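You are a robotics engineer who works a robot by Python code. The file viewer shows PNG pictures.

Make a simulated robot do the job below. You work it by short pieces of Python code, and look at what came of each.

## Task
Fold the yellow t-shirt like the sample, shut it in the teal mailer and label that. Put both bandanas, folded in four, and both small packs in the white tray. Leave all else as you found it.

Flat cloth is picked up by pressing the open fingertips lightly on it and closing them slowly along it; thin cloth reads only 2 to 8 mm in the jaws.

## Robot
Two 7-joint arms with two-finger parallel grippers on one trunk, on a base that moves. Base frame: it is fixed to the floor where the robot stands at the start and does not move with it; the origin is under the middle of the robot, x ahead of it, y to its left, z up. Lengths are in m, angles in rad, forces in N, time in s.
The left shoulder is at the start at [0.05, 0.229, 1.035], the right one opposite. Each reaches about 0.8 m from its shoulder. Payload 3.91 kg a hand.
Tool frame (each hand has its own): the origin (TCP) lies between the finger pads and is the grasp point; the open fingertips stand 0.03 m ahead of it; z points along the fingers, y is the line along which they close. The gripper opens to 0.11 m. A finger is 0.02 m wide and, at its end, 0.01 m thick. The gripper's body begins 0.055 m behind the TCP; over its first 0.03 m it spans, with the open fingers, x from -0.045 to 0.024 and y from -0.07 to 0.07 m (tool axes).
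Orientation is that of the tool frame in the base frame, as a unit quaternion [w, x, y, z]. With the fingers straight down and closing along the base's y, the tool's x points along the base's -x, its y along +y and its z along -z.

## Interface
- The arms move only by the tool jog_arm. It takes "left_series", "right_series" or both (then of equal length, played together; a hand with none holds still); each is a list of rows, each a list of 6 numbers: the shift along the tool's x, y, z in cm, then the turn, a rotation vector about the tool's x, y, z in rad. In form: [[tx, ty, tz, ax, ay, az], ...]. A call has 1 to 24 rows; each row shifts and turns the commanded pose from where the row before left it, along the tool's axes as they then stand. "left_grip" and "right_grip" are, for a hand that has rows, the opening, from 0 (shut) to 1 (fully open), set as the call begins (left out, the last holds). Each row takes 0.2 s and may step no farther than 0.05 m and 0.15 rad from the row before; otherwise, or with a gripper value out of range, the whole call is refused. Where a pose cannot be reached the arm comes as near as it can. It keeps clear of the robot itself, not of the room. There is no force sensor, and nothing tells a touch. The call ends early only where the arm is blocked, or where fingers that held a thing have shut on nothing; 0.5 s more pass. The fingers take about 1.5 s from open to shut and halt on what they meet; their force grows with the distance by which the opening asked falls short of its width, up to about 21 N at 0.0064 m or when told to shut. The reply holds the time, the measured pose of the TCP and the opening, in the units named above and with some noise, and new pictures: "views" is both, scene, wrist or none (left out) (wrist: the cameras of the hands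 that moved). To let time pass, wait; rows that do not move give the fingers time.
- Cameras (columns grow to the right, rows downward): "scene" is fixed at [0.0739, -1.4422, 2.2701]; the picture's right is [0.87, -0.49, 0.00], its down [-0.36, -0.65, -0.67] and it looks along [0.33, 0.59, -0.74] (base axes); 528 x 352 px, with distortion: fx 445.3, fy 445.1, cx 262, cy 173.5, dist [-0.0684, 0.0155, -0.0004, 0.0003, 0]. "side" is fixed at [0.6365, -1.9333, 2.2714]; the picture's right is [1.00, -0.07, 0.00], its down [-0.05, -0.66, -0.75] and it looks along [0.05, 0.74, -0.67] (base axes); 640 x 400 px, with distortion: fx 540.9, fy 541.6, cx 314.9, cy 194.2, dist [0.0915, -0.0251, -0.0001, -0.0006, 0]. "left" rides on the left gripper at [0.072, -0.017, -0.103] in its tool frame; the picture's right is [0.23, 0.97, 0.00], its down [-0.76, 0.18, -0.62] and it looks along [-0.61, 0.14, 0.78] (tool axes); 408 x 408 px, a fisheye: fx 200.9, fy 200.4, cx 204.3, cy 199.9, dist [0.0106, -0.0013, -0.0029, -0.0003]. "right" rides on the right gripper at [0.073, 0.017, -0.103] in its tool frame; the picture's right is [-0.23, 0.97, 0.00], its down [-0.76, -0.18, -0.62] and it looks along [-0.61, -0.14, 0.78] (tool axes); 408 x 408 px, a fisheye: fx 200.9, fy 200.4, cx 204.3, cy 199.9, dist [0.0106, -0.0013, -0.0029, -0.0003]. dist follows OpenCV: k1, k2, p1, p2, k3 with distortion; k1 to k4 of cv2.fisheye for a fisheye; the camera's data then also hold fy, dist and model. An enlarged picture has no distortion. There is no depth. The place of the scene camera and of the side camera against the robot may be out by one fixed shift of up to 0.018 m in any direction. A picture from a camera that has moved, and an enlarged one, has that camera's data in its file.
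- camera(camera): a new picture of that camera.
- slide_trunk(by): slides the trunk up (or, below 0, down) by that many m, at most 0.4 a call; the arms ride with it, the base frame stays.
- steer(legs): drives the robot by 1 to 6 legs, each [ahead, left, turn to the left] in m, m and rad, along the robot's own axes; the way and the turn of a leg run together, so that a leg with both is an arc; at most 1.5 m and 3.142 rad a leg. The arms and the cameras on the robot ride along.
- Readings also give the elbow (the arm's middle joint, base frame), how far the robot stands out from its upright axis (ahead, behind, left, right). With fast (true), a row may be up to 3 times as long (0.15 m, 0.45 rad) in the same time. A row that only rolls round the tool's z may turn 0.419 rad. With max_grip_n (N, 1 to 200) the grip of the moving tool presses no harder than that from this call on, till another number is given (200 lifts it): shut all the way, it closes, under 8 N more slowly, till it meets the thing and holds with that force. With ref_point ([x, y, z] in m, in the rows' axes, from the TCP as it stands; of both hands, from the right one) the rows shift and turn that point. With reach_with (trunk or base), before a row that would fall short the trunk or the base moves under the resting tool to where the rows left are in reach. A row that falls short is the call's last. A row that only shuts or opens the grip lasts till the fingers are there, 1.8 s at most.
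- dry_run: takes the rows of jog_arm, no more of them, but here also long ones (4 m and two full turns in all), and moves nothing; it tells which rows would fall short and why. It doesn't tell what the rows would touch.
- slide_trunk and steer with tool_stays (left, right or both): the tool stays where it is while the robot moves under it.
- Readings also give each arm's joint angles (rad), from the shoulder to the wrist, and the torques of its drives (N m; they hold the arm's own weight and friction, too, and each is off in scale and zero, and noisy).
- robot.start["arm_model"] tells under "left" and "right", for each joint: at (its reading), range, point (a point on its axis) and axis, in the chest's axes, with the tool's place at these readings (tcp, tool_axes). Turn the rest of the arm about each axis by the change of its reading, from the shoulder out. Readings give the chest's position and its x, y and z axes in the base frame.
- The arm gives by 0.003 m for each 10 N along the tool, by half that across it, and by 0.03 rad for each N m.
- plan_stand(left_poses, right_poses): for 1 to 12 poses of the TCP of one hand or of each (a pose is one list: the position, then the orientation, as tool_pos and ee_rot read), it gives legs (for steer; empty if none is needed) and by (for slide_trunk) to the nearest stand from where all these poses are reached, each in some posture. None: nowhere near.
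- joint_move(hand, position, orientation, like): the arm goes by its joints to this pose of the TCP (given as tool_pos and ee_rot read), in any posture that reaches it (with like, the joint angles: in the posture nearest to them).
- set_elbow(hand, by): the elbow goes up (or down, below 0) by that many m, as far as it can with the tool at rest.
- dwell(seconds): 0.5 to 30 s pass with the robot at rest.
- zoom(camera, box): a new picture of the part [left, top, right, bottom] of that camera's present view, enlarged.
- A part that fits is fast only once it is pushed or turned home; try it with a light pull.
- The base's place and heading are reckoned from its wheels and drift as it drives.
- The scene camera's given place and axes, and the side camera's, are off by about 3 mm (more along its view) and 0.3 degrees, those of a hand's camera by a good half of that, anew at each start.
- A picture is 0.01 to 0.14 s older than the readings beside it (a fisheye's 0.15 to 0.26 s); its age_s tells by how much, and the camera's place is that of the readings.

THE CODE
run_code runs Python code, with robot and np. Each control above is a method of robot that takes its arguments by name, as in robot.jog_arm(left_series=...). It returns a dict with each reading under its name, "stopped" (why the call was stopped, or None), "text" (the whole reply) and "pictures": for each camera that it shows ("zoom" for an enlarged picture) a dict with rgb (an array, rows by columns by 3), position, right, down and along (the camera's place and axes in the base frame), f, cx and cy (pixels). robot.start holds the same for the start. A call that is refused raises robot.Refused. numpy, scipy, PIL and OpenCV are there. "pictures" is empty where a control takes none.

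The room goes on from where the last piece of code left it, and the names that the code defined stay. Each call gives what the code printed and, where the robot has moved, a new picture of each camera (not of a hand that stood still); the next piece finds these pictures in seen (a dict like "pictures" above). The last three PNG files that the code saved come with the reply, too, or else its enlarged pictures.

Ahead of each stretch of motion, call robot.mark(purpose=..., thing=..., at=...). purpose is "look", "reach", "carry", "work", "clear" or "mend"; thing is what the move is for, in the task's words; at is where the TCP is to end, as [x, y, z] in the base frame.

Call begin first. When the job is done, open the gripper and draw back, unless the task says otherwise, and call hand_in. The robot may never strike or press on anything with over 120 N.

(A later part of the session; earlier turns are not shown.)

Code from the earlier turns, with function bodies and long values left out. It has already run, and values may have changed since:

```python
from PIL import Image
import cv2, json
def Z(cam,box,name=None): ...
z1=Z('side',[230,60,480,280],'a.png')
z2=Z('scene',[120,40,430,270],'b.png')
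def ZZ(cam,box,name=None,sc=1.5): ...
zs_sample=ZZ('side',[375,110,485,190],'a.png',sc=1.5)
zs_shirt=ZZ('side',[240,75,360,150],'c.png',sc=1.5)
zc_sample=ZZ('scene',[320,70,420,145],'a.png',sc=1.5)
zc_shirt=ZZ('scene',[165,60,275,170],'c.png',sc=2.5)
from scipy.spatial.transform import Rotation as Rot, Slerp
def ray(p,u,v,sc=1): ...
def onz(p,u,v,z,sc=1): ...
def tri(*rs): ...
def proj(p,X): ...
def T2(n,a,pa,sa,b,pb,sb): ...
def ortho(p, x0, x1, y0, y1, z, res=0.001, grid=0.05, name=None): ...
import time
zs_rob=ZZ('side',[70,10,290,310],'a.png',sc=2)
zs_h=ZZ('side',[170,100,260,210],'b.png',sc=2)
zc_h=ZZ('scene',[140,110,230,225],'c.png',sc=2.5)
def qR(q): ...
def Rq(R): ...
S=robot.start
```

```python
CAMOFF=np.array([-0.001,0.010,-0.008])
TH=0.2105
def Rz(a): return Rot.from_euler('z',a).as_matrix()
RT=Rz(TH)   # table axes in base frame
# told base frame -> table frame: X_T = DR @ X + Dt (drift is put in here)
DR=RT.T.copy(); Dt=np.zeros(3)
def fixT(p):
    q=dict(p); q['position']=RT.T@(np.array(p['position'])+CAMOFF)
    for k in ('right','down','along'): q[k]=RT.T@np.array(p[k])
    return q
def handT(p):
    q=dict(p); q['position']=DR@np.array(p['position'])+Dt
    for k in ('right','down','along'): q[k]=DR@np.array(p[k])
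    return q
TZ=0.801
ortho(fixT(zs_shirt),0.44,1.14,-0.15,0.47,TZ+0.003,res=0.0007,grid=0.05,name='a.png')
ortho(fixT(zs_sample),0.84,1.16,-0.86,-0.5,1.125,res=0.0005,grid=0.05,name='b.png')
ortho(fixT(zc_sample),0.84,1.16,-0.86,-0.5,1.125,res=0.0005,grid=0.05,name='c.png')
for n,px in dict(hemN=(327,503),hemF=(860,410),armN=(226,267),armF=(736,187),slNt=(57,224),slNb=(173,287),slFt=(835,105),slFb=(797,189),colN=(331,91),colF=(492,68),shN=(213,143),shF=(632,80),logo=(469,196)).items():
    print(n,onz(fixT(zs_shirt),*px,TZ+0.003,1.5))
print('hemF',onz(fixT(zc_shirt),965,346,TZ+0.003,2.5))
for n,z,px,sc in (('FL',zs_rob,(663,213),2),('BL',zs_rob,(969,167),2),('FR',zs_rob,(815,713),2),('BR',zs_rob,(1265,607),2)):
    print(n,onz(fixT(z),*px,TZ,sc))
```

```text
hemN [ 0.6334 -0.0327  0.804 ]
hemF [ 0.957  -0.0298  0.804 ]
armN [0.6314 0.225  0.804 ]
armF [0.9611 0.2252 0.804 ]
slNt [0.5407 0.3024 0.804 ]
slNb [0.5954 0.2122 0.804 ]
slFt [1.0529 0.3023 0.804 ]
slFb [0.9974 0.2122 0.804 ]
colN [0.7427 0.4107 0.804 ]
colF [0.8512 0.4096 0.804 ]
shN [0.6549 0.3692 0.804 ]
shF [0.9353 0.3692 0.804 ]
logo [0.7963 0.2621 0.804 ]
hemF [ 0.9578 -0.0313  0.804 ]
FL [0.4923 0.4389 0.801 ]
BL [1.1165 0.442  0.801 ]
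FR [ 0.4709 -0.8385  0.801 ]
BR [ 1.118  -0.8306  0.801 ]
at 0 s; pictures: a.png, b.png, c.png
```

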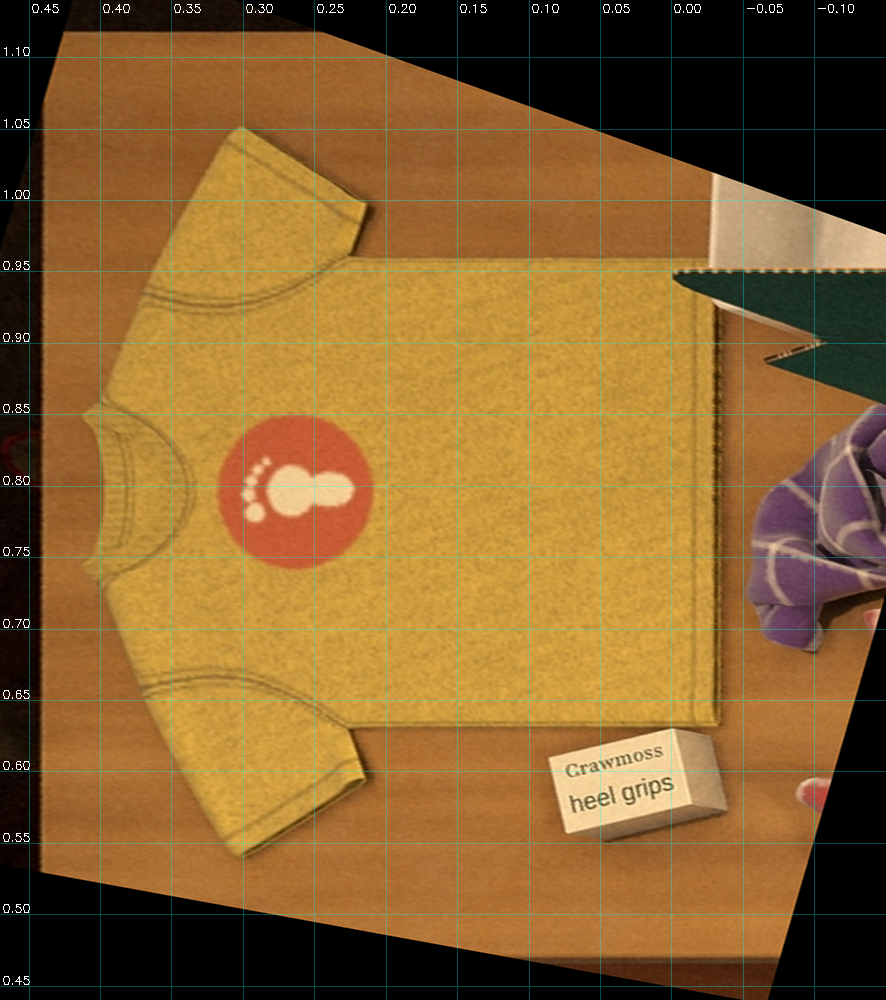

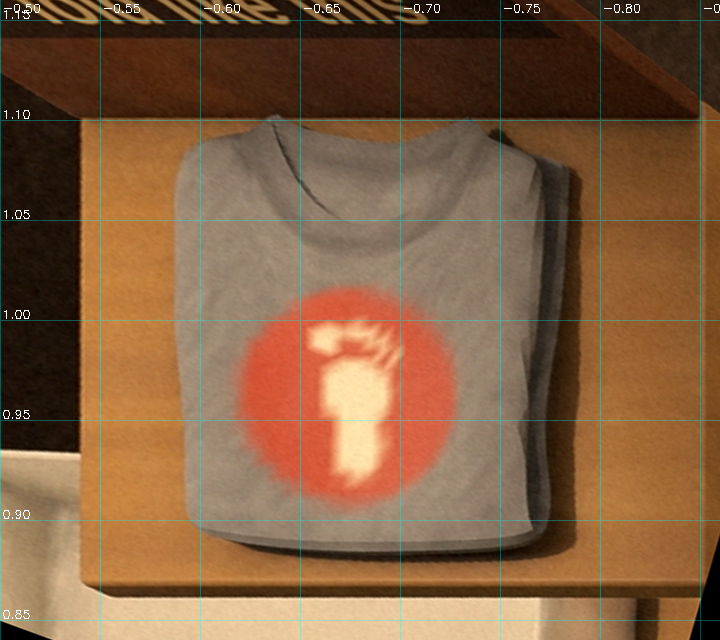

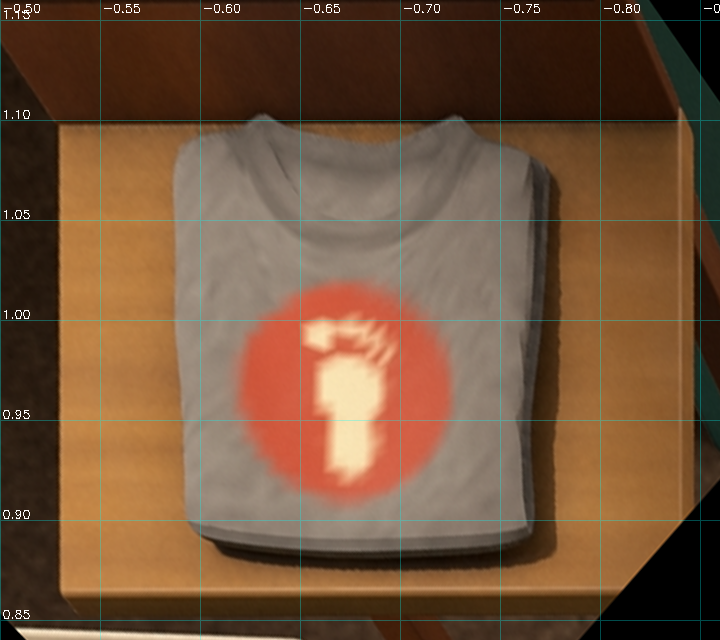

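```python
from scipy.optimize import least_squares
from scipy.interpolate import PchipInterpolator
AM=robot.start['arm_model']
def fk(h,q):
    m=AM[h]; R=np.eye(3); t=np.zeros(3); pts=[]
    for i in range(7):
        a=np.array(m['axis'][i]); a=a/np.linalg.norm(a); p=np.array(m['point'][i])
        pts.append(R@p+t)
        Ri=Rot.from_rotvec(a*(q[i]-m['at'][i])).as_matrix()
        t=R@(p-Ri@p)+t; R=R@Ri
    return R@np.array(m['tcp'])+t, R@np.array(m['tool_axes']).T, np.array(pts)
def ik(h,p,R,stand,q0,w=0.002):
    # stand=(u,v,heading,chest z) in table frame
    Rb=Rz(stand[2]); pl=Rb.T@(np.array(p)-np.array([stand[0],stand[1],stand[3]])); Rl=Rb.T@R
    rg=np.array(AM[h]['range']); lo=rg[:,0]+0.04; hi=rg[:,1]-0.04
    q0=np.clip(q0,lo+1e-3,hi-1e-3)
    def f(q):
        a,b,_=fk(h,q); return np.r_[a-pl,0.2*Rot.from_matrix(Rl.T@b).as_rotvec(),w*(q-q0)]
    s=least_squares(f,q0,bounds=(lo,hi)); e=np.linalg.norm(s.fun[:6])
    return s.x,e,(Rb@fk(h,s.x)[2].T).T+np.array([stand[0],stand[1],stand[3]])
def Ry(a): return Rot.from_euler('y',a).as_matrix()
def Rx(a): return Rot.from_euler('x',a).as_matrix()
RD=np.diag([-1.,1,-1])
rad=np.radians
def ori(yaw=0,fwd=0,left=0):
    # fingers down, camera toward robot at yaw 0; fwd: fingers lean to +u; left: fingers lean to +v (degrees)
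    return Rx(rad(left))@Ry(-rad(fwd))@Rz(rad(yaw))@RD
def tip(p,R,off=(0,0,0.03)): return (np.array(p,float)-R@np.array(off),R)   # pose with the fingertips at p
L=dict(robot.start); cmd={}
def meas(h): return DR@np.array(L[h+'_tool_pos'])+Dt, DR@qR(L[h+'_ee_rot'])
def sync(hs=('left','right')):
    for h in hs: cmd[h]=(np.array(L[h+'_tool_pos']),qR(L[h+'_ee_rot']))
sync()
def cur(h): return DR@cmd[h][0]+Dt, DR@cmd[h][1]
def curtip(h):
    p,R=cur(h); return p+R[:,2]*0.03
def toB(p): return DR.T@(np.array(p)-Dt)
def stand():
    x,y,a=L['robot x, y, heading']; p=DR@np.array([x,y,0])+Dt
    return np.array([p[0],p[1],a+np.arctan2(DR[1,0],DR[0,0]),L['chest position'][2]])
def mark(purpose,thing,at): robot.mark(purpose=purpose,thing=thing,at=[float(round(x,3)) for x in toB(at)])
def dense(W,step=0.04,astep=0.12,n=None,ease=True,lin=False):
    hs=list(W); K=len(W[hs[0]]); A={h:[cur(h)]+list(W[h]) for h in hs}
    seg=[max(1e-3,max(max(np.linalg.norm(A[h][i+1][0]-A[h][i][0])/step,Rot.from_matrix(A[h][i][1].T@A[h][i+1][1]).magnitude()/astep) for h in hs)) for i in range(K)]
    s=np.r_[0,np.cumsum(seg)]; N=n or max(1,int(np.ceil(s[-1]+(1 if ease and s[-1]>2 else 0))))
    while True:
        w=np.ones(N)
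        if ease and N>3: w[0]=0.55; w[-1]=0.45
        t=np.minimum(np.cumsum(w)/w.sum()*s[-1],s[-1]); out={}; ok=True
        for h in hs:
            P=np.array([a[0] for a in A[h]])
            Pp=np.stack([np.interp(t,s,P[:,k]) for k in range(3)],1) if (lin or K==1) else PchipInterpolator(s,P)(t)
            Rr=Slerp(s,Rot.from_matrix([a[1] for a in A[h]]))(t).as_matrix()
            out[h]=list(zip(Pp,Rr)); r=np.array(rows(h,out[h]))
            if np.linalg.norm(r[:,:3],axis=1).max()>4.95 or np.linalg.norm(r[:,3:],axis=1).max()>0.148: ok=False
        if ok: return out
        N+=1
def rows(h,path):
    p,R=cur(h); o=[]
    for p2,R2 in path:
        o.append([float(x) for x in np.r_[100*R.T@(p2-p),Rot.from_matrix(R.T@R2).as_rotvec()]]); p,R=p2,R2
    return o
def status():
    for h in ('left','right'):
        p,R=meas(h); c,Rc=cur(h)
        print(h[0].upper(),'tip',p+0.03*R[:,2],'err mm',np.round((p-c)*1000,1),'ang %.3f'%Rot.from_matrix(Rc.T@R).magnitude(),'open',L[h+'_opening'],'q',np.round(L[h+'_joint angles'],2),'tq',L[h+'_joint torques'])
    print('stand',stand(),'clock',L['clock'])
def upd(r):
    global L
    L.update({k:v for k,v in r.items()})
    if r.get('stopped'): print('STOPPED:',r['stopped'])
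    return r
def play(D,grip=None,show=True,**kw):
    hs=list(D); N=len(D[hs[0]]); k=int(np.ceil(N/24)); b=np.linspace(0,N,k+1).round().astype(int)
    for i in range(k):
        a={h+'_series':rows(h,D[h][b[i]:b[i+1]]) for h in hs}
        if grip and i==0:
            for h,g in grip.items(): a[h+'_grip']=float(np.clip(g/0.11,0,1))
        r=upd(robot.jog_arm(**a,**kw))
        if r.get('stopped'):
            print(r['text']); sync(hs); status(); raise RuntimeError('stopped')
        for h in hs:
            p,R=D[h][b[i+1]-1]; cmd[h]=(toB(p),DR.T@R)
    if show: status()
    return r
def go(left=None,right=None,gl=None,gr=None,step=0.04,astep=0.125,n=None,ease=True,lin=False,show=True,**kw):
    W={h:w for h,w in (('left',left),('right',right)) if w is not None}
    g={h:x for h,x in (('left',gl),('right',gr)) if x is not None}
    return play(dense(W,step,astep,n,ease,lin),g,show,**kw)
def dry(left=None,right=None,step=0.04,astep=0.125):
    W={h:w for h,w in (('left',left),('right',right)) if w is not None}
    D=dense(W,step,astep); N=len(list(D.values())[0])
    idx=np.unique(np.linspace(0,N-1,min(N,24)).round().astype(int))
    r=robot.dry_run(**{h+'_series':rows(h,[D[h][i] for i in idx]) for h in D}); print('rows',N,r['text']); return r
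def grip(gl=None,gr=None,show=True,**kw):
    g={h:x for h,x in (('left',gl),('right',gr)) if x is not None}
    return play({h:[cur(h)] for h in g},g,show,**kw)
def drive(u,v,hd,**kw):
    s=stand(); d=Rz(s[2]).T@np.array([u-s[0],v-s[1],0]); th=hd-s[2]
    w=Rz(-th/2)@d*((th/2)/np.sin(th/2) if abs(th)>1e-4 else 1)
    r=upd(robot.steer(legs=[[float(w[0]),float(w[1]),float(th)]],**kw)); sync(); status(); return r
def trunk(by,**kw):
    r=upd(robot.slide_trunk(by=float(by),**kw)); sync(); return r
for cz in (1.1,1.18,1.25):
  st=(0.26,0.18,0,cz); print('chest',cz)
  for h,v,yaw in (('left',0.372,90),('right',-0.018,-90)):
    q=np.array(L[h+'_joint angles'])
    for u,z,f in ((0.68,0.95,0),(0.706,0.803,0),(0.62,1.0,10),(0.55,1.15,40),(0.7,0.98,25),(0.88,0.815,15)):
        q,e,pts=ik(h,*tip((u,v,z),ori(yaw,f)),st,q); print(' ',h,u,z,f,np.round(q,2),'%.4f'%e,'elbow',pts[3].round(2))
```

```text
chest 1.1
  left 0.68 0.95 0 [ 1.99  0.83 -1.86  1.94  1.84 -1.5   2.63] 0.0000 elbow [0.52 0.62 1.19]
  left 0.706 0.803 0 [ 1.71  0.75 -2.    1.82  1.59 -1.22  2.62] 0.0000 elbow [0.55 0.61 1.13]
  left 0.62 1.0 10 [ 2.15  0.96 -1.76  2.25  1.84 -1.54  2.84] 0.0000 elbow [0.47 0.65 1.2 ]
  left 0.55 1.15 40 [ 2.9   1.03 -1.77  2.46  2.04 -1.55  2.96] 0.0001 elbow [0.36 0.66 1.27]
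  left 0.7 0.98 25 [ 2.32  0.87 -2.13  2.21  1.55 -1.2   2.86] 0.0000 elbow [0.47 0.63 1.24]
  left 0.88 0.815 15 [ 1.72  0.47 -2.09  1.24  1.67 -1.    2.34] 0.0001 elbow [0.59 0.53 1.13]
  right 0.68 0.95 0 [-0.7   2.53  0.68  1.94  2.16 -1.13  2.44] 0.0001 elbow [ 0.49 -0.22  1.29]
  right 0.706 0.803 0 [-1.11  2.53  0.7   1.85  1.82 -0.91  2.56] 0.0072 elbow [ 0.55 -0.22  1.2 ]
  right 0.62 1.0 10 [-0.54  2.29  0.86  2.26  1.99 -1.25  2.71] 0.0000 elbow [ 0.43 -0.27  1.28]
  right 0.55 1.15 40 [-0.04  2.12  1.16  2.46  2.08 -1.46  2.89] 0.0000 elbow [ 0.32 -0.3   1.28]
  right 0.7 0.98 25 [-0.68  2.32  0.84  2.21  1.6  -1.09  2.84] 0.0000 elbow [ 0.46 -0.27  1.26]
  right 0.88 0.815 15 [-1.11  2.53  0.69  1.6   1.74 -0.65  2.42] 0.0663 elbow [ 0.55 -0.22  1.2 ]
chest 1.18
  left 0.68 0.95 0 [ 1.81  0.83 -1.89  1.96  1.66 -1.38  2.67] 0.0001 elbow [0.53 0.63 1.23]
  left 0.706 0.803 0 [ 1.52  0.7  -2.01  1.72  1.45 -1.11  2.63] 0.0000 elbow [0.56 0.6  1.16]
  left 0.62 1.0 10 [ 1.93  0.98 -1.81  2.33  1.58 -1.44  2.91] 0.0000 elbow [0.49 0.66 1.24]
  left 0.55 1.15 40 [ 2.92  0.92 -2.04  2.47  2.02 -1.38  2.96] 0.0474 elbow [0.36 0.64 1.38]
  left 0.7 0.98 25 [ 1.94  0.92 -1.99  2.25  1.23 -1.23  2.96] 0.0002 elbow [0.5  0.65 1.25]
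  left 0.88 0.815 15 [ 1.46  0.46 -1.92  1.13  1.45 -0.98  2.34] 0.0001 elbow [0.59 0.53 1.14]
  right 0.68 0.95 0 [-0.89  2.53  0.67  1.97  1.97 -0.98  2.55] 0.0001 elbow [ 0.52 -0.22  1.33]
  right 0.706 0.803 0 [-1.11  2.53  0.49  1.92  1.72 -0.6   2.6 ] 0.0521 elbow [ 0.55 -0.22  1.28]
  right 0.62 1.0 10 [-0.55  2.47  0.55  2.34  1.84 -0.88  2.8 ] 0.0000 elbow [ 0.45 -0.23  1.38]
  right 0.55 1.15 40 [-0.07  2.25  0.93  2.47  2.06 -1.3   2.89] 0.0484 elbow [ 0.34 -0.28  1.39]
  right 0.7 0.98 25 [-1.11  2.22  1.05  2.25  1.25 -1.18  2.96] 0.0002 elbow [ 0.49 -0.29  1.26]
  right 0.88 0.815 15 [-1.11  2.53  0.53  1.67  1.65 -0.44  2.52] 0.1084 elbow [ 0.55 -0.22  1.28]
chest 1.25
  left 0.68 0.95 0 [ 1.63  0.82 -1.9   1.93  1.5  -1.28  2.69] 0.0001 elbow [0.54 0.62 1.26]
  left 0.706 0.803 0 [ 1.34  0.64 -1.99  1.58  1.35 -1.02  2.61] 0.0000 elbow [0.56 0.58 1.18]
  left 0.62 1.0 10 [ 1.7   0.98 -1.85  2.33  1.33 -1.36  2.95] 0.0000 elbow [0.5  0.66 1.27]
  left 0.55 1.15 40 [ 2.93  0.69 -2.37  2.47  1.96 -1.08  2.96] 0.0817 elbow [0.38 0.59 1.49]
  left 0.7 0.98 25 [ 1.53  0.95 -1.79  2.22  0.96 -1.29  2.96] 0.0002 elbow [0.51 0.65 1.24]
  left 0.88 0.815 15 [ 1.21  0.4  -1.68  0.95  1.26 -0.97  2.26] 0.0001 elbow [0.58 0.51 1.14]
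  right 0.68 0.95 0 [-1.1   2.53  0.69  1.93  1.77 -0.9   2.64] 0.0001 elbow [ 0.55 -0.22  1.35]
  right 0.706 0.803 0 [-1.11  2.53  0.36  1.95  1.62 -0.41  2.65] 0.1022 elbow [ 0.55 -0.22  1.35]
  right 0.62 1.0 10 [-0.75  2.53  0.49  2.32  1.58 -0.75  2.96] 0.0054 elbow [ 0.5  -0.22  1.43]
  right 0.55 1.15 40 [-0.23  2.42  0.78  2.47  1.94 -1.11  2.96] 0.0829 elbow [ 0.38 -0.24  1.48]
  right 0.7 0.98 25 [-1.11  2.3   0.81  2.18  1.17 -0.94  2.96] 0.0191 elbow [ 0.51 -0.27  1.33]
  right 0.88 0.815 15 [-1.11  2.53  0.42  1.72  1.54 -0.31  2.63] 0.1547 elbow [ 0.55 -0.22  1.35]
at 0 s; pictures: none, as the robot has not moved
```

```python
QG=np.array([1.6,0.7,-1.8,1.8,1.5,-1.2,0.0])
for cz in (1.06,1.14):
  st=(0.25,0.18,0,cz); print('chest',cz)
  for h,v,yaw in (('left',0.372,-90),('right',-0.018,90)):
    q=QG.copy()
    for u,z,f in ((0.68,0.9,0),(0.706,0.803,0),(0.62,1.0,10),(0.55,1.15,25),(0.7,0.98,20),(0.88,0.815,15),(0.55,0.803,0)):
        q,e,pts=ik(h,*tip((u,v,z),ori(yaw,f)),st,q); print(' ',h,u,z,f,np.round(q,2),'%.4f'%e,'elbow',pts[3].round(2))
a=ZZ('side',[140,10,280,150],'a.png',sc=1.5); b=ZZ('scene',[20,20,170,150],'b.png',sc=1.8)
```

```text
chest 1.06
  left 0.68 0.9 0 [ 1.82  0.83 -1.69  1.9   1.75 -1.58 -0.51] 0.0000 elbow [0.52 0.62 1.11]
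  left 0.706 0.803 0 [ 1.65  0.78 -1.79  1.81  1.59 -1.4  -0.55] 0.0000 elbow [0.53 0.61 1.07]
  left 0.62 1.0 10 [ 2.06  0.94 -1.54  2.15  1.88 -1.7  -0.33] 0.0000 elbow [0.48 0.65 1.15]
  left 0.55 1.15 25 [ 2.42  0.91 -1.32  2.13  2.12 -1.9  -0.22] 0.0000 elbow [0.43 0.64 1.22]
  left 0.7 0.98 20 [ 2.    0.89 -1.64  2.05  1.61 -1.54 -0.42] 0.0000 elbow [0.49 0.64 1.15]
  left 0.88 0.815 15 [ 1.61  0.51 -1.76  1.21  1.49 -1.23 -0.85] 0.0000 elbow [0.58 0.54 1.07]
  left 0.55 0.803 0 [ 1.67  1.01 -1.84  2.41  1.47 -1.41 -0.17] 0.0000 elbow [0.48 0.66 1.07]
  right 0.68 0.9 0 [ 1.82  0.85 -1.69  1.91  1.75 -1.58 -0.52] 0.0000 elbow [ 0.51 -0.27  1.11]
  right 0.706 0.803 0 [ 1.65  0.8  -1.79  1.81  1.59 -1.4  -0.57] 0.0000 elbow [ 0.53 -0.26  1.07]
  right 0.62 1.0 10 [ 2.06  0.95 -1.54  2.16  1.88 -1.7  -0.35] 0.0000 elbow [ 0.47 -0.29  1.15]
  right 0.55 1.15 25 [ 2.42  0.93 -1.32  2.13  2.12 -1.91 -0.24] 0.0000 elbow [ 0.43 -0.29  1.22]
  right 0.7 0.98 20 [ 2.    0.91 -1.64  2.05  1.61 -1.55 -0.43] 0.0000 elbow [ 0.49 -0.28  1.14]
  right 0.88 0.815 15 [ 1.61  0.53 -1.76  1.21  1.49 -1.23 -0.86] 0.0000 elbow [ 0.58 -0.19  1.07]
  right 0.55 0.803 0 [ 1.67  1.03 -1.83  2.41  1.47 -1.41 -0.19] 0.0000 elbow [ 0.48 -0.31  1.07]
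chest 1.14
  left 0.68 0.9 0 [ 1.7   0.83 -1.8   1.92  1.61 -1.42 -0.49] 0.0000 elbow [0.52 0.62 1.17]
  left 0.706 0.803 0 [ 1.52  0.74 -1.88  1.74  1.47 -1.24 -0.55] 0.0000 elbow [0.54 0.6  1.12]
  left 0.62 1.0 10 [ 1.92  0.98 -1.66  2.27  1.68 -1.55 -0.28] 0.0000 elbow [0.48 0.65 1.2 ]
  left 0.55 1.15 25 [ 2.32  1.   -1.38  2.38  2.02 -1.76 -0.14] 0.0000 elbow [0.43 0.66 1.27]
  left 0.7 0.98 20 [ 1.87  0.92 -1.75  2.13  1.43 -1.4  -0.34] 0.0000 elbow [0.5  0.64 1.2 ]
  left 0.88 0.815 15 [ 1.48  0.48 -1.79  1.13  1.43 -1.09 -0.84] 0.0001 elbow [0.58 0.53 1.11]
  left 0.55 0.803 0 [ 1.44  0.97 -1.91  2.33  1.2  -1.3  -0.15] 0.0000 elbow [0.49 0.65 1.11]
  right 0.68 0.9 0 [ 1.71  0.84 -1.8   1.92  1.61 -1.42 -0.5 ] 0.0000 elbow [ 0.52 -0.27  1.17]
  right 0.706 0.803 0 [ 1.52  0.75 -1.88  1.74  1.47 -1.24 -0.56] 0.0000 elbow [ 0.54 -0.25  1.12]
  right 0.62 1.0 10 [ 1.92  1.   -1.66  2.27  1.68 -1.55 -0.3 ] 0.0000 elbow [ 0.47 -0.3   1.2 ]
  right 0.55 1.15 25 [ 2.32  1.03 -1.38  2.38  2.02 -1.76 -0.16] 0.0000 elbow [ 0.43 -0.3   1.26]
  right 0.7 0.98 20 [ 1.86  0.94 -1.74  2.13  1.42 -1.4  -0.36] 0.0000 elbow [ 0.49 -0.29  1.19]
  right 0.88 0.815 15 [ 1.47  0.49 -1.79  1.14  1.43 -1.09 -0.85] 0.0001 elbow [ 0.58 -0.18  1.11]
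  right 0.55 0.803 0 [ 1.44  0.99 -1.91  2.33  1.2  -1.3  -0.17] 0.0000 elbow [ 0.48 -0.3   1.11]
at 0 s; pictures: a.png, b.png
```

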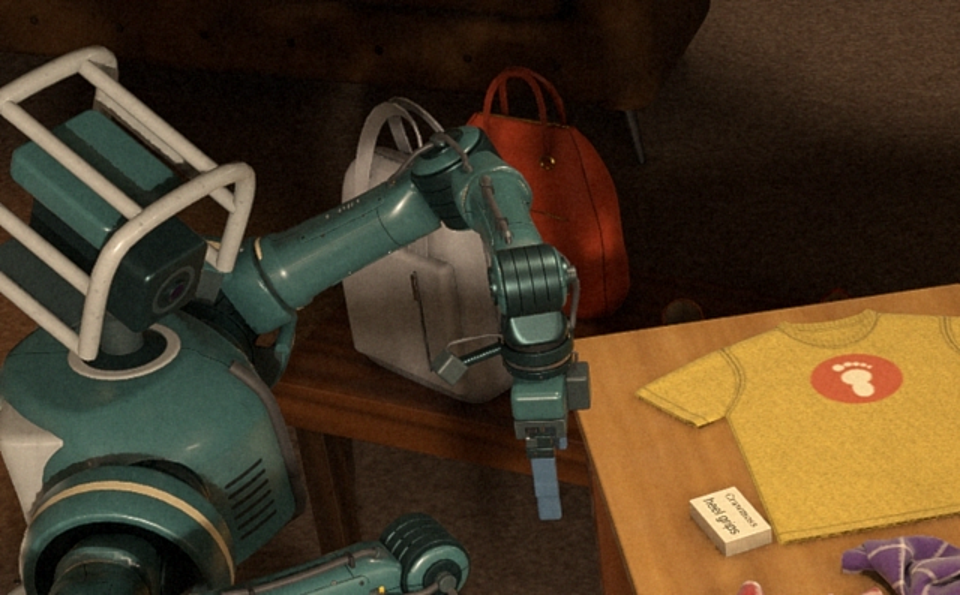

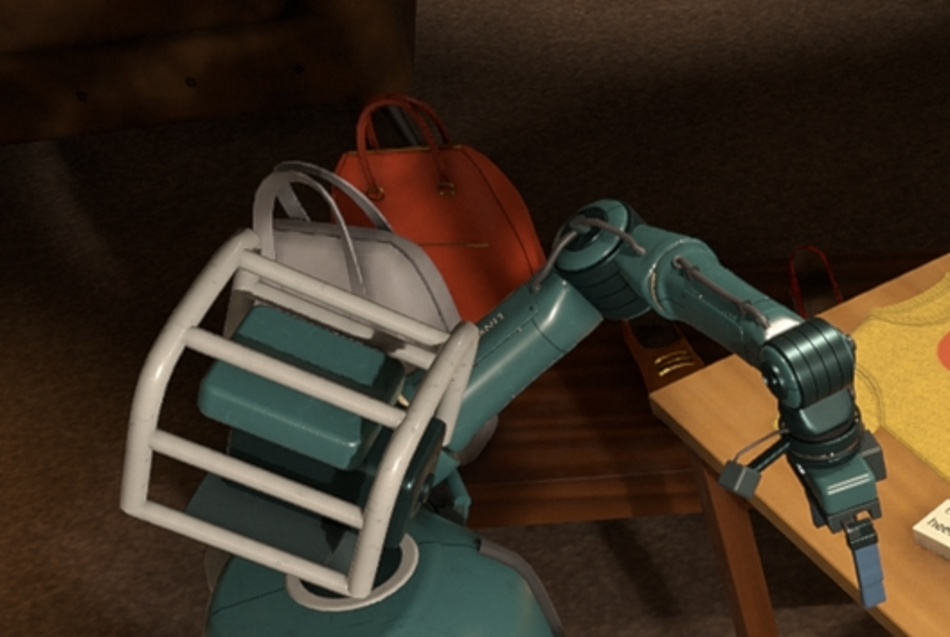

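```python
A,B=fixT(a),fixT(b)
T2('white bag handle',A,(395,100),1.5,B,(285,166),1.8)
T2('red bag handle',A,(520,68),1.5,B,(398,95),1.8)
for z in (0.35,0.42,0.5):
    print(z,'side',onz(A,280,398,z,1.5),onz(A,585,462,z,1.5),'scene',onz(B,470,500,z,1.8),onz(B,700,490,z,1.8))
print('table leg foot',onz(fixT(zs_rob),706,522,0,2))
```

```text
white bag handle [0.3599 1.1407 0.8051] 0.0029
red bag handle [0.5482 1.233  0.7882] 0.0022
0.35 side [0.1215 1.162  0.35  ] [0.5357 0.8619 0.35  ] scene [0.3842 0.9732 0.35  ] [0.6316 0.7838 0.35  ]
0.42 side [0.1251 1.0458 0.42  ] [0.5241 0.7567 0.42  ] scene [0.3618 0.8857 0.42  ] [0.6001 0.7033 0.42  ]
0.5 side [0.1292 0.913  0.5   ] [0.5109 0.6365 0.5   ] scene [0.3362 0.7858 0.5   ] [0.5642 0.6112 0.5   ]
table leg foot [0.5062 0.4168 0.    ]
at 0 s; pictures: none, as the robot has not moved
```

```python
t0=time.time()
mark('reach','yellow t-shirt',(0.66,0.14,1.1))
trunk(0.09)
r=drive(0.25,0.175,0.0)
print(r['text'],time.time()-t0)
```

```text
L tip [0.6654 0.1431 1.0753] err mm [0. 0. 0.] ang 0.000 open 0.11 q [ 2.01  0.15 -1.57  1.48  2.   -1.67  1.35] tq [14.7, 2.97, 8.52, -2.49, 0.03, -0.13, 0.0]
R tip [ 0.5892 -0.1915  1.0139] err mm [0. 0. 0.] ang 0.000 open 0.11 q [-0.07  1.95  0.24  2.1   1.98 -1.52  0.57] tq [5.97, 7.65, 4.1, -1.13, 0.05, -0.02, 0.04]
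stand [ 0.2515  0.177  -0.0045  1.1257] clock 4.3
clock: 4.3
left_tool_pos: [0.621, 0.2791, 1.1053]
left_ee_rot: [-0.003, -0.103, 0.995, -0.001]
left_opening: 0.11
left_joint angles: [2.007, 0.15, -1.569, 1.478, 2.002, -1.674, 1.349]
left_joint torques: [14.7, 2.97, 8.52, -2.49, 0.03, -0.13, 0.0]
left_elbow: [0.482, 0.543, 1.2559]
right_tool_pos: [0.6164, -0.0641, 1.0439]
right_ee_rot: [-0.004, -0.107, 0.994, 0.0]
right_opening: 0.11
right_joint angles: [-0.066, 1.95, 0.236, 2.105, 1.981, -1.52, 0.574]
right_joint torques: [5.97, 7.65, 4.1, -1.13, 0.05, -0.02, 0.04]
right_elbow: [0.3929, -0.2641, 1.243]
trunk travel left (down, up): [-0.346, 0.157]
robot x, y, heading: [0.209, 0.2257, 0.206]
stands out: [0.46, 0.3, 0.31, 0.59]
chest position: [0.2115, 0.2248, 1.1257]
chest axes: [[0.9785, 0.2062, -0.0002], [-0.2062, 0.9785, -0.0002], [0.0002, 0.0003, 1.0]] 2.7280073165893555
at 4 s; pictures: scene, right, left, side
```

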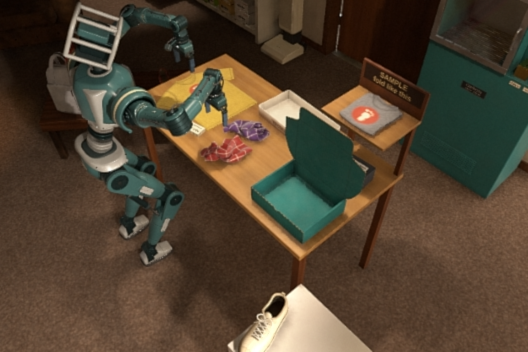

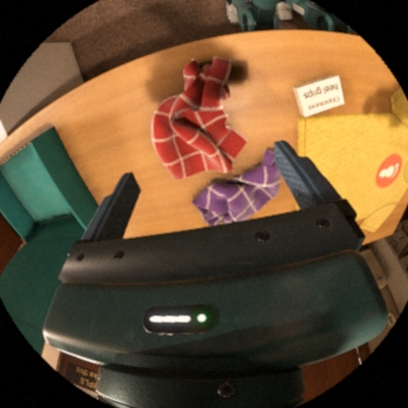

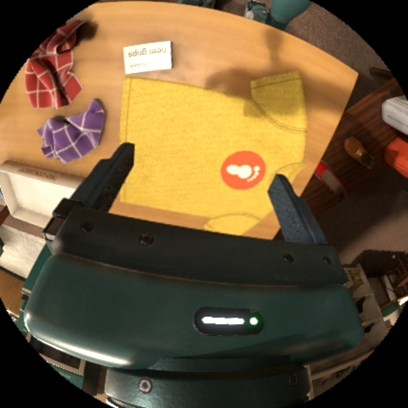

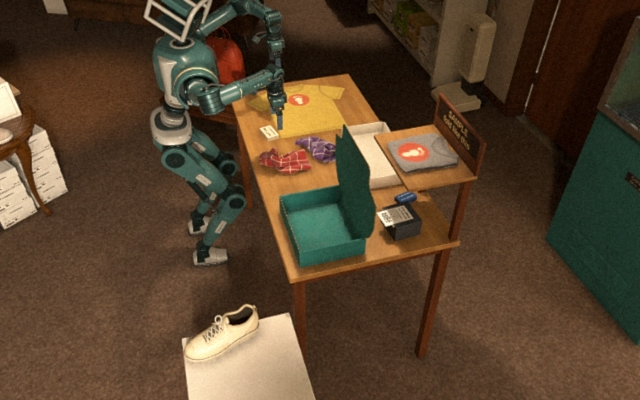

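```python
def HZ(h,box=(0,0,408,408),name=None,sc=1):
    p=handT(robot.zoom(camera=h,box=list(box))['pictures']['zoom'])
    if name:
        im=Image.fromarray(p['rgb']); im.resize((int(im.width*sc),int(im.height*sc)),Image.BICUBIC).save(name)
    return p
def FZ(cam,c,w,name=None,sc=2):
    # enlarged fixed-camera view about table-frame point c, w metres wide
    P=fixT(robot.start['pictures'][cam]); uv=proj(P,c)[0]; d=np.linalg.norm(np.array(c)-P['position']); hw=w/2*P['f']/d
    H,W=P['rgb'].shape[:2]; hh=hw*H/W
    return fixT(ZZ(cam,[float(max(0,uv[0]-hw)),float(max(0,uv[1]-hh)),float(min(W,uv[0]+hw)),float(min(H,uv[1]+hh))],name,sc))
def HC(h): return handT(robot.camera(camera=h)['pictures'][h])
ortho(handT(seen['left']),0.44,1.14,-0.15,0.47,TZ+0.003,res=0.0007,grid=0.05,name='a.png')
ortho(handT(seen['right']),0.44,1.14,-0.55,0.2,TZ+0.003,res=0.0007,grid=0.05,name='b.png')
OL=ori(-90); OR=ori(90)
r=dry(left=[tip((0.70,0.36,0.95),OL),tip((0.706,0.372,0.80),OL)],right=[tip((0.70,-0.018,0.95),OR),tip((0.706,-0.018,0.80),OR)])
```

```text
rows 18 right hand would fall short: row 17, 18 (row 17: joint 1, 2 at its end (1 is at the shoulder); short by 0.007 m and 0.0 rad; another posture of the arm reaches the last pose; with reach_with the robot looks for a place from which the rows are in reach)
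at 4 s; pictures: scene, side, a.png, b.png
```

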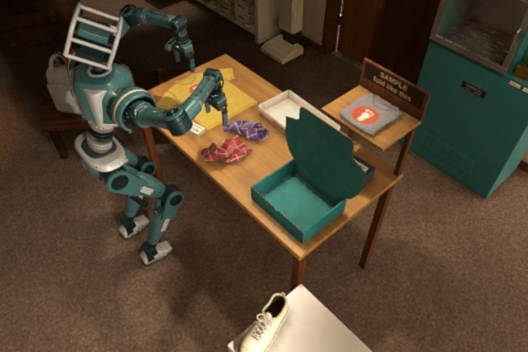

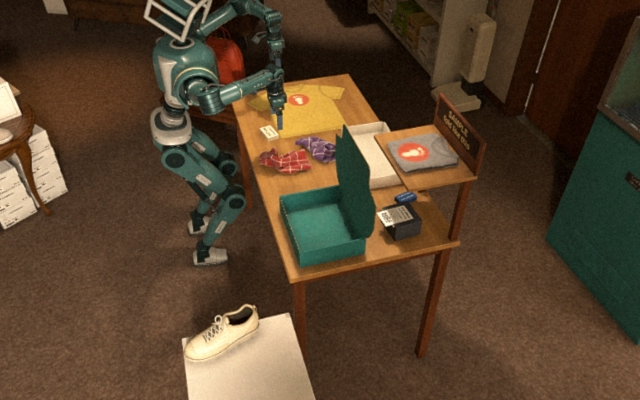

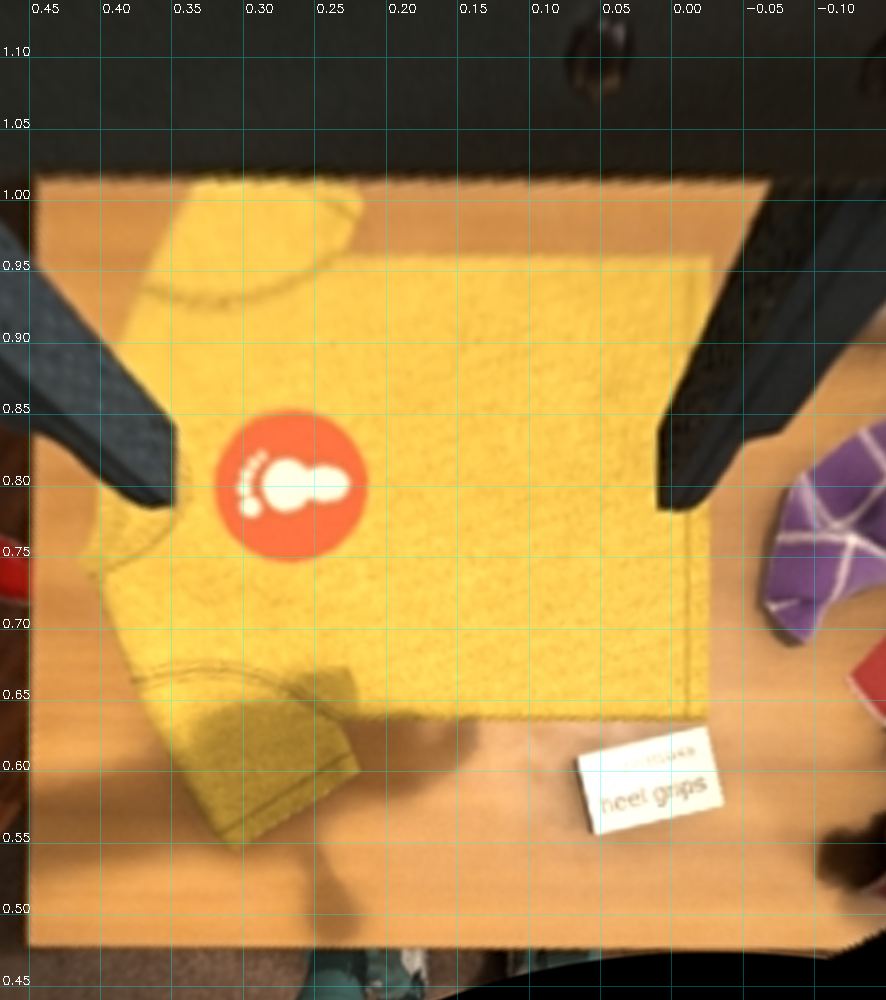

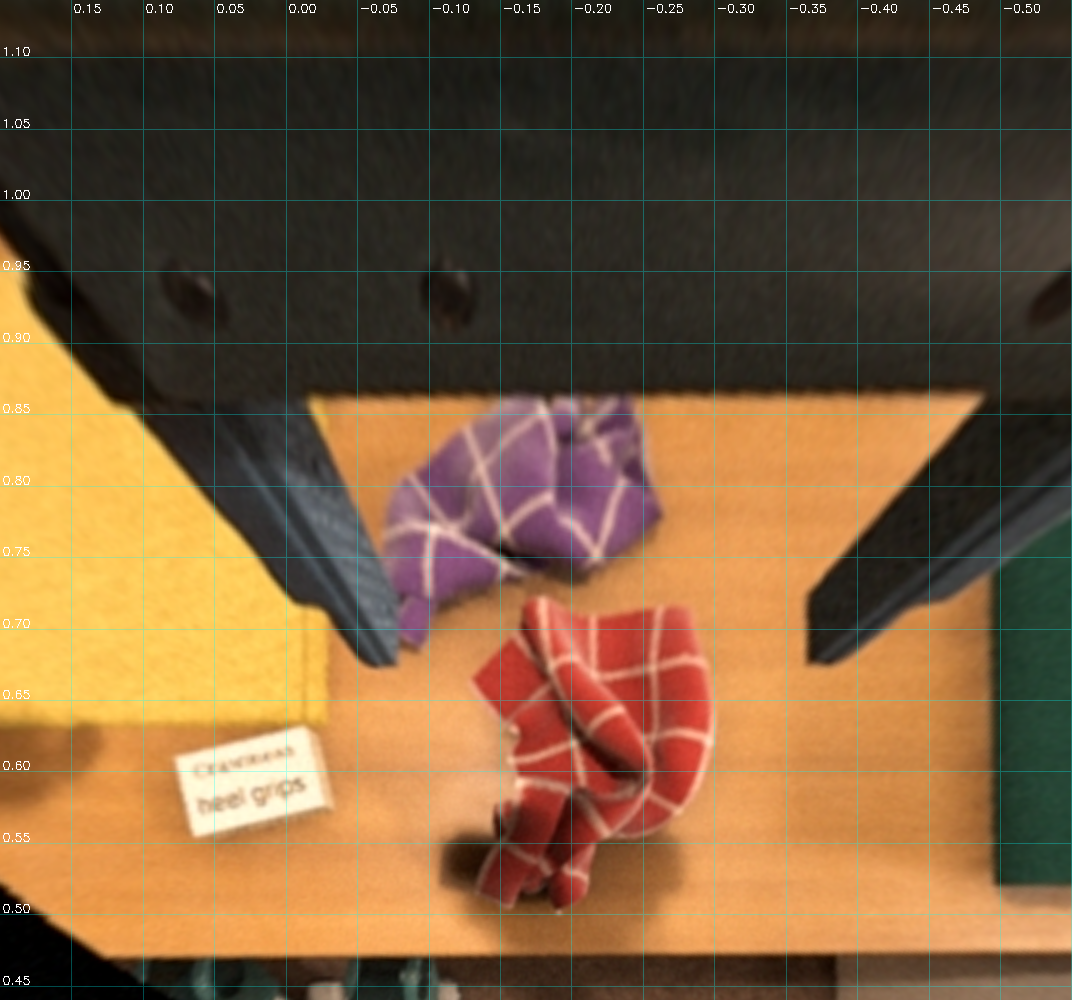

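```python
def jmove(h,pose,like):
    r=upd(robot.joint_move(hand=h,position=[float(x) for x in toB(pose[0])],orientation=[float(x) for x in Rq(DR.T@pose[1])],like=[float(x) for x in like])); sync([h]); return r
mark('reach','yellow t-shirt',(0.707,-0.016,0.833))
pr=tip((0.70,-0.03,0.97),OR)
q,e,_=ik('right',*pr,stand(),QG); print(q,e)
jmove('right',pr,q); status()
mark('reach','yellow t-shirt',(0.709,0.375,0.833))
go(left=[tip((0.70,0.35,0.95),ori(-65)),tip((0.709,0.375,0.835),OL)],right=[tip((0.703,-0.022,0.88),OR),tip((0.707,-0.016,0.835),OR)],gl=0.05,gr=0.05)
hl=HZ('left',(60,40,340,320),'a.png',2); hr=HZ('right',(60,40,340,320),'b.png',2)
```

```text
[ 1.8219  0.8293 -1.6883  1.8235  1.7513 -1.595  -0.5887] 1.9842701727274718e-05
L tip [0.6655 0.1433 1.075 ] err mm [ 0.   0.1 -0.3] ang 0.002 open 0.11 q [ 2.01  0.15 -1.58  1.48  2.   -1.66  1.35] tq [14.35, 3.42, 8.85, -2.84, 0.14, -0.13, 0.05]
R tip [ 0.7002 -0.0296  0.9694] err mm [0. 0. 0.] ang 0.000 open 0.11 q [ 1.75  0.83 -1.61  1.83  1.72 -1.64 -0.57] tq [12.15, -1.78, 4.94, 0.0, -0.02, -0.09, 0.09]
stand [ 0.2518  0.1773 -0.0045  1.128 ] clock 8.3
L tip [0.7091 0.3753 0.8358] err mm [0.  0.1 0.8] ang 0.005 open 0.0505 q [ 1.52  0.8  -1.73  1.8   1.48 -1.39 -0.56] tq [12.93, 0.06, 8.09, 0.68, -0.08, -0.08, 0.13]
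R tip [ 0.7074 -0.0158  0.8356] err mm [0.3 0.3 0.6] ang 0.008 open 0.0505 q [ 1.53  0.78 -1.75  1.79  1.49 -1.38 -0.55] tq [12.23, -1.17, 4.71, 1.07, 0.07, 0.01, 0.08]
stand [ 0.2518  0.1773 -0.0045  1.1275] clock 11.8
at 12 s; pictures: scene, right, left, side, a.png, b.png
```

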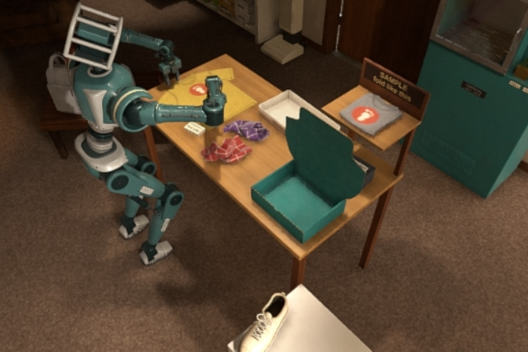

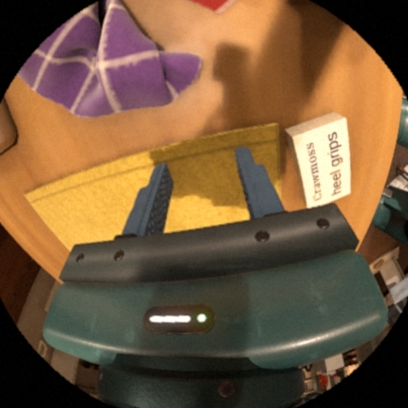

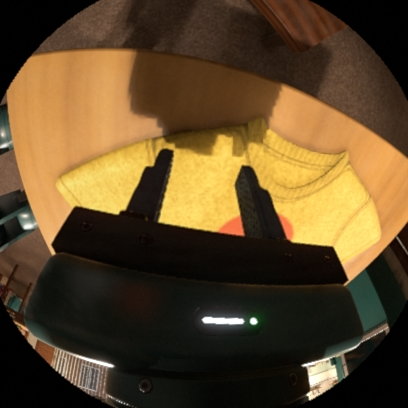

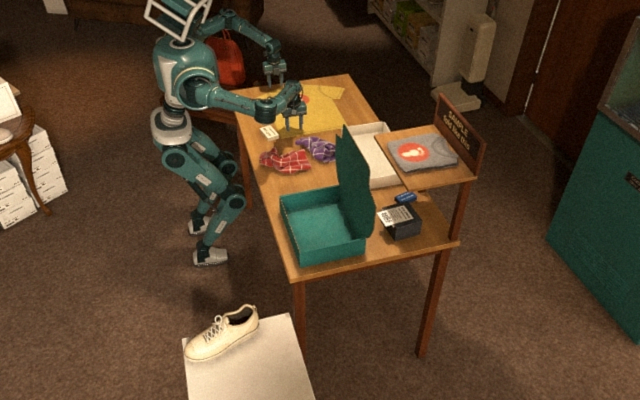

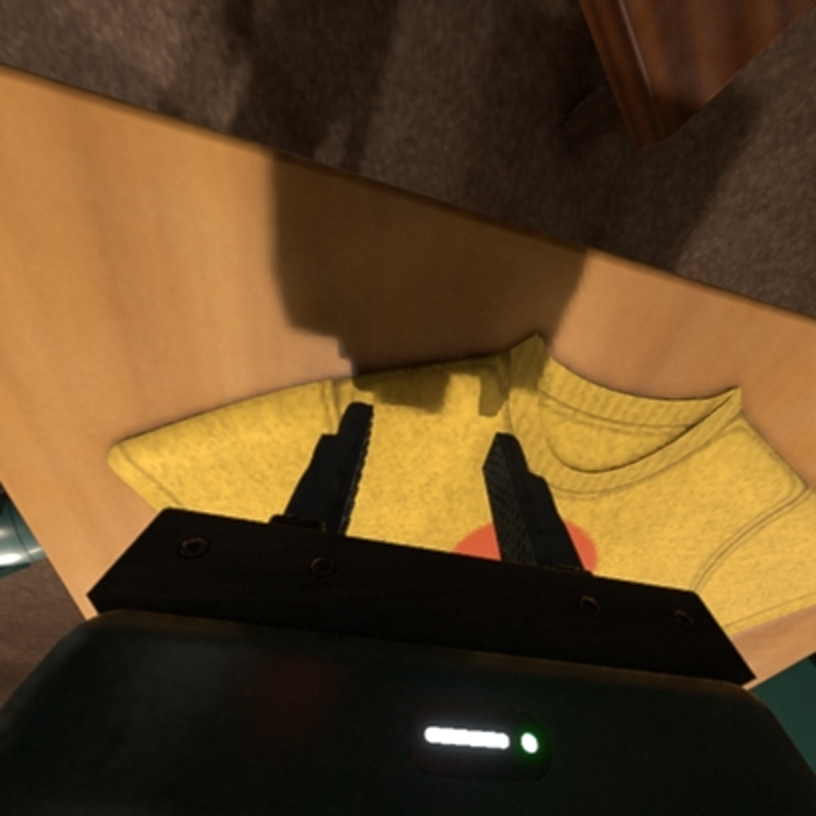

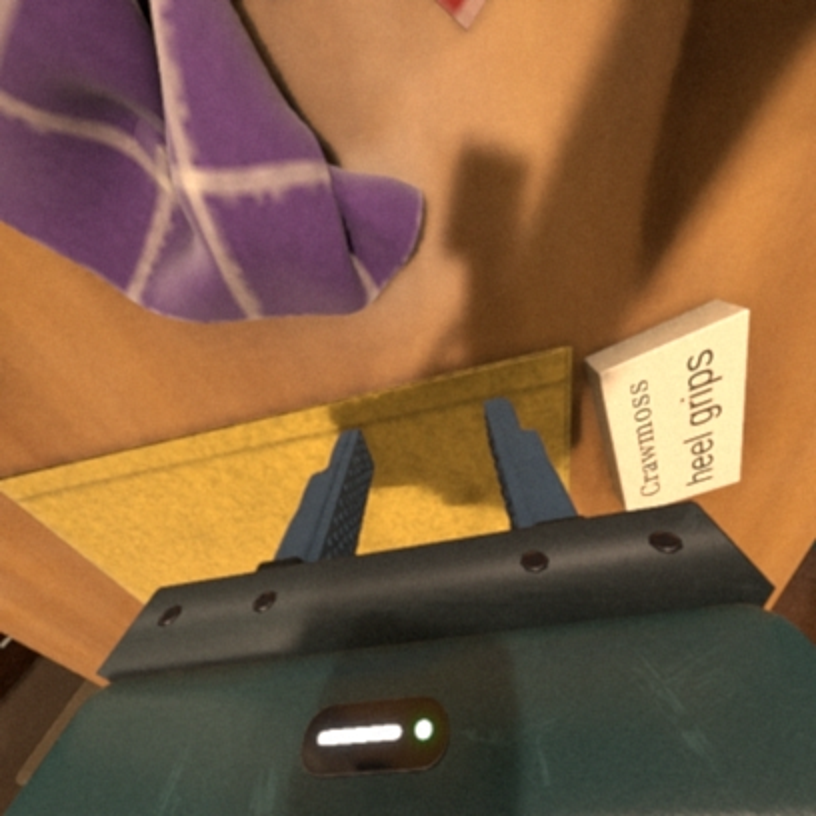

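```python
print('L collar tip',onz(hl,540,336,TZ+.003,2),'far collar',onz(hl,741,389,TZ+.003,2),'sleeve tip',onz(hl,108,450,TZ+.003,2),'edge',onz(hl,420,369,TZ+.003,2))
print('R hem corner',onz(hr,571,347,TZ+.003,2),'hem far',onz(hr,2,480,TZ+.003,2),'edge',onz(hr,400,385,TZ+.003,2))
print('pack',tri(ray(hr,606,374,2),ray(fixT(zs_shirt),310,474,1.5)),tri(ray(hr,749,309,2),ray(fixT(zs_shirt),226,501,1.5)))
print('hem',tri(ray(hr,571,347,2),ray(fixT(zs_shirt),327,503,1.5)))
print('collar',tri(ray(hl,540,336,2),ray(fixT(zs_shirt),331,91,1.5)),tri(ray(hl,741,389,2),ray(fixT(zs_shirt),492,68,1.5)))
f=FZ('side',(0.72,0.0,0.82),0.35,'a.png')
for h in ('left','right'):
    p,R=meas(h); print(h,[ (proj(f,p+R@np.array([0.01,s*0.03,0.03]))[0]*2+0.5).round(1) for s in (-1,1)])
```

```text
L collar tip [0.7496 0.4176 0.804 ] far collar [0.8547 0.4173 0.804 ] sleeve tip [0.5464 0.3108 0.804 ] edge [0.7012 0.3915 0.804 ]
R hem corner [ 0.6393 -0.0286  0.804 ] hem far [ 0.9603 -0.0255  0.804 ] edge [ 0.7187 -0.0288  0.804 ]
pack (array([ 0.6275, -0.0175,  0.8151]), np.float64(0.0)) (array([ 0.5754, -0.0318,  0.8161]), np.float64(0.0005))
hem (array([ 0.6361, -0.0255,  0.7977]), np.float64(0.0014))
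collar (array([0.7472, 0.4173, 0.8011]), np.float64(0.0032)) (array([0.8544, 0.4167, 0.8014]), np.float64(0.0021))
left [array([ 177.8, -334.4]), array([ 372.4, -363.6])]
right [array([725.5, 390.8]), array([509.8, 428.3])]
at 12 s; pictures: a.png
```

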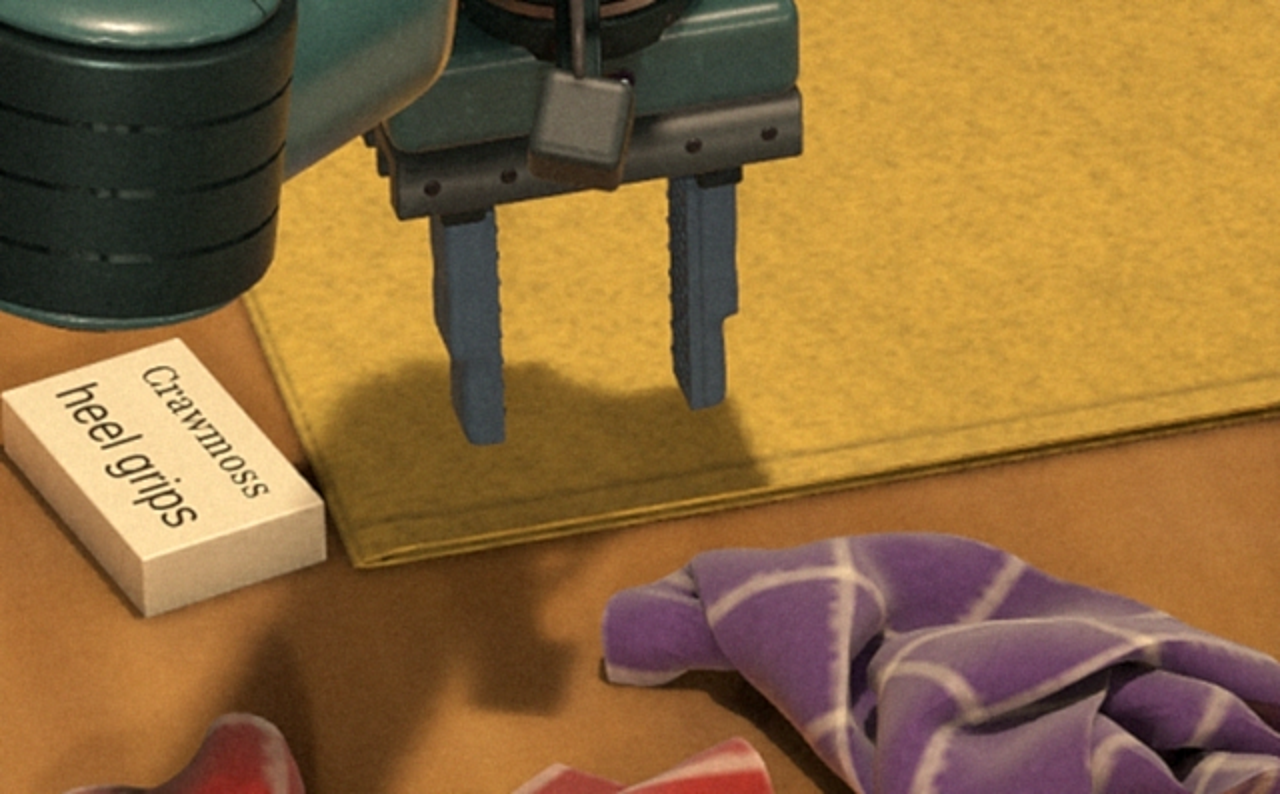

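```python
Dt=Dt+np.array([-0.005,-0.004,0])
def sh(h,d,R=None):
    p,R0=cur(h)
    if R is None: return (p+np.array(d),R0)
    return tip(p+R0[:,2]*0.03+np.array(d),R)
def ez(h): return (meas(h)[0]-cur(h)[0])[2]
def press(hs,zmin,thr=0.0022,dz=0.002):
    for i in range(12):
        todo=[h for h in hs if ez(h)<thr and curtip(h)[2]>zmin+1e-4]
        if not todo: break
        go(**{h:[sh(h,(0,0,-dz))] for h in todo},show=False)
        print([(h,round(curtip(h)[2],4),round(ez(h)*1000,1),L[h+'_joint torques'][:4]) for h in todo])
go(left=[tip((0.706,0.371,0.804),OL)],right=[tip((0.706,-0.017,0.804),OR)],step=0.012)
press(('left','right'),0.794)
```

```text
L tip [0.7069 0.3718 0.8043] err mm [0.8 0.7 0.3] ang 0.007 open 0.0505 q [ 1.46  0.78 -1.75  1.75  1.44 -1.34 -0.57] tq [13.99, 0.97, 8.86, 1.25, 0.03, -0.26, 0.11]
R tip [ 0.7072 -0.0169  0.8053] err mm [1.  0.1 1.3] ang 0.007 open 0.0496 q [ 1.47  0.74 -1.76  1.74  1.45 -1.33 -0.56] tq [11.06, -0.35, 4.16, 1.72, -0.02, 0.14, 0.1]
stand [ 0.2468  0.1733 -0.0045  1.1276] clock 13.1
[('left', np.float64(0.802), np.float64(0.6), [13.63, 0.09, 9.14, 1.05]), ('right', np.float64(0.802), np.float64(3.1), [10.74, -1.21, 3.78, 1.23])]
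[('left', np.float64(0.8), np.float64(1.9), [12.29, 0.36, 7.79, 0.75])]
[('left', np.float64(0.798), np.float64(3.7), [10.37, -0.33, 6.84, 0.32])]
at 14 s; pictures: scene, right, left, side
```

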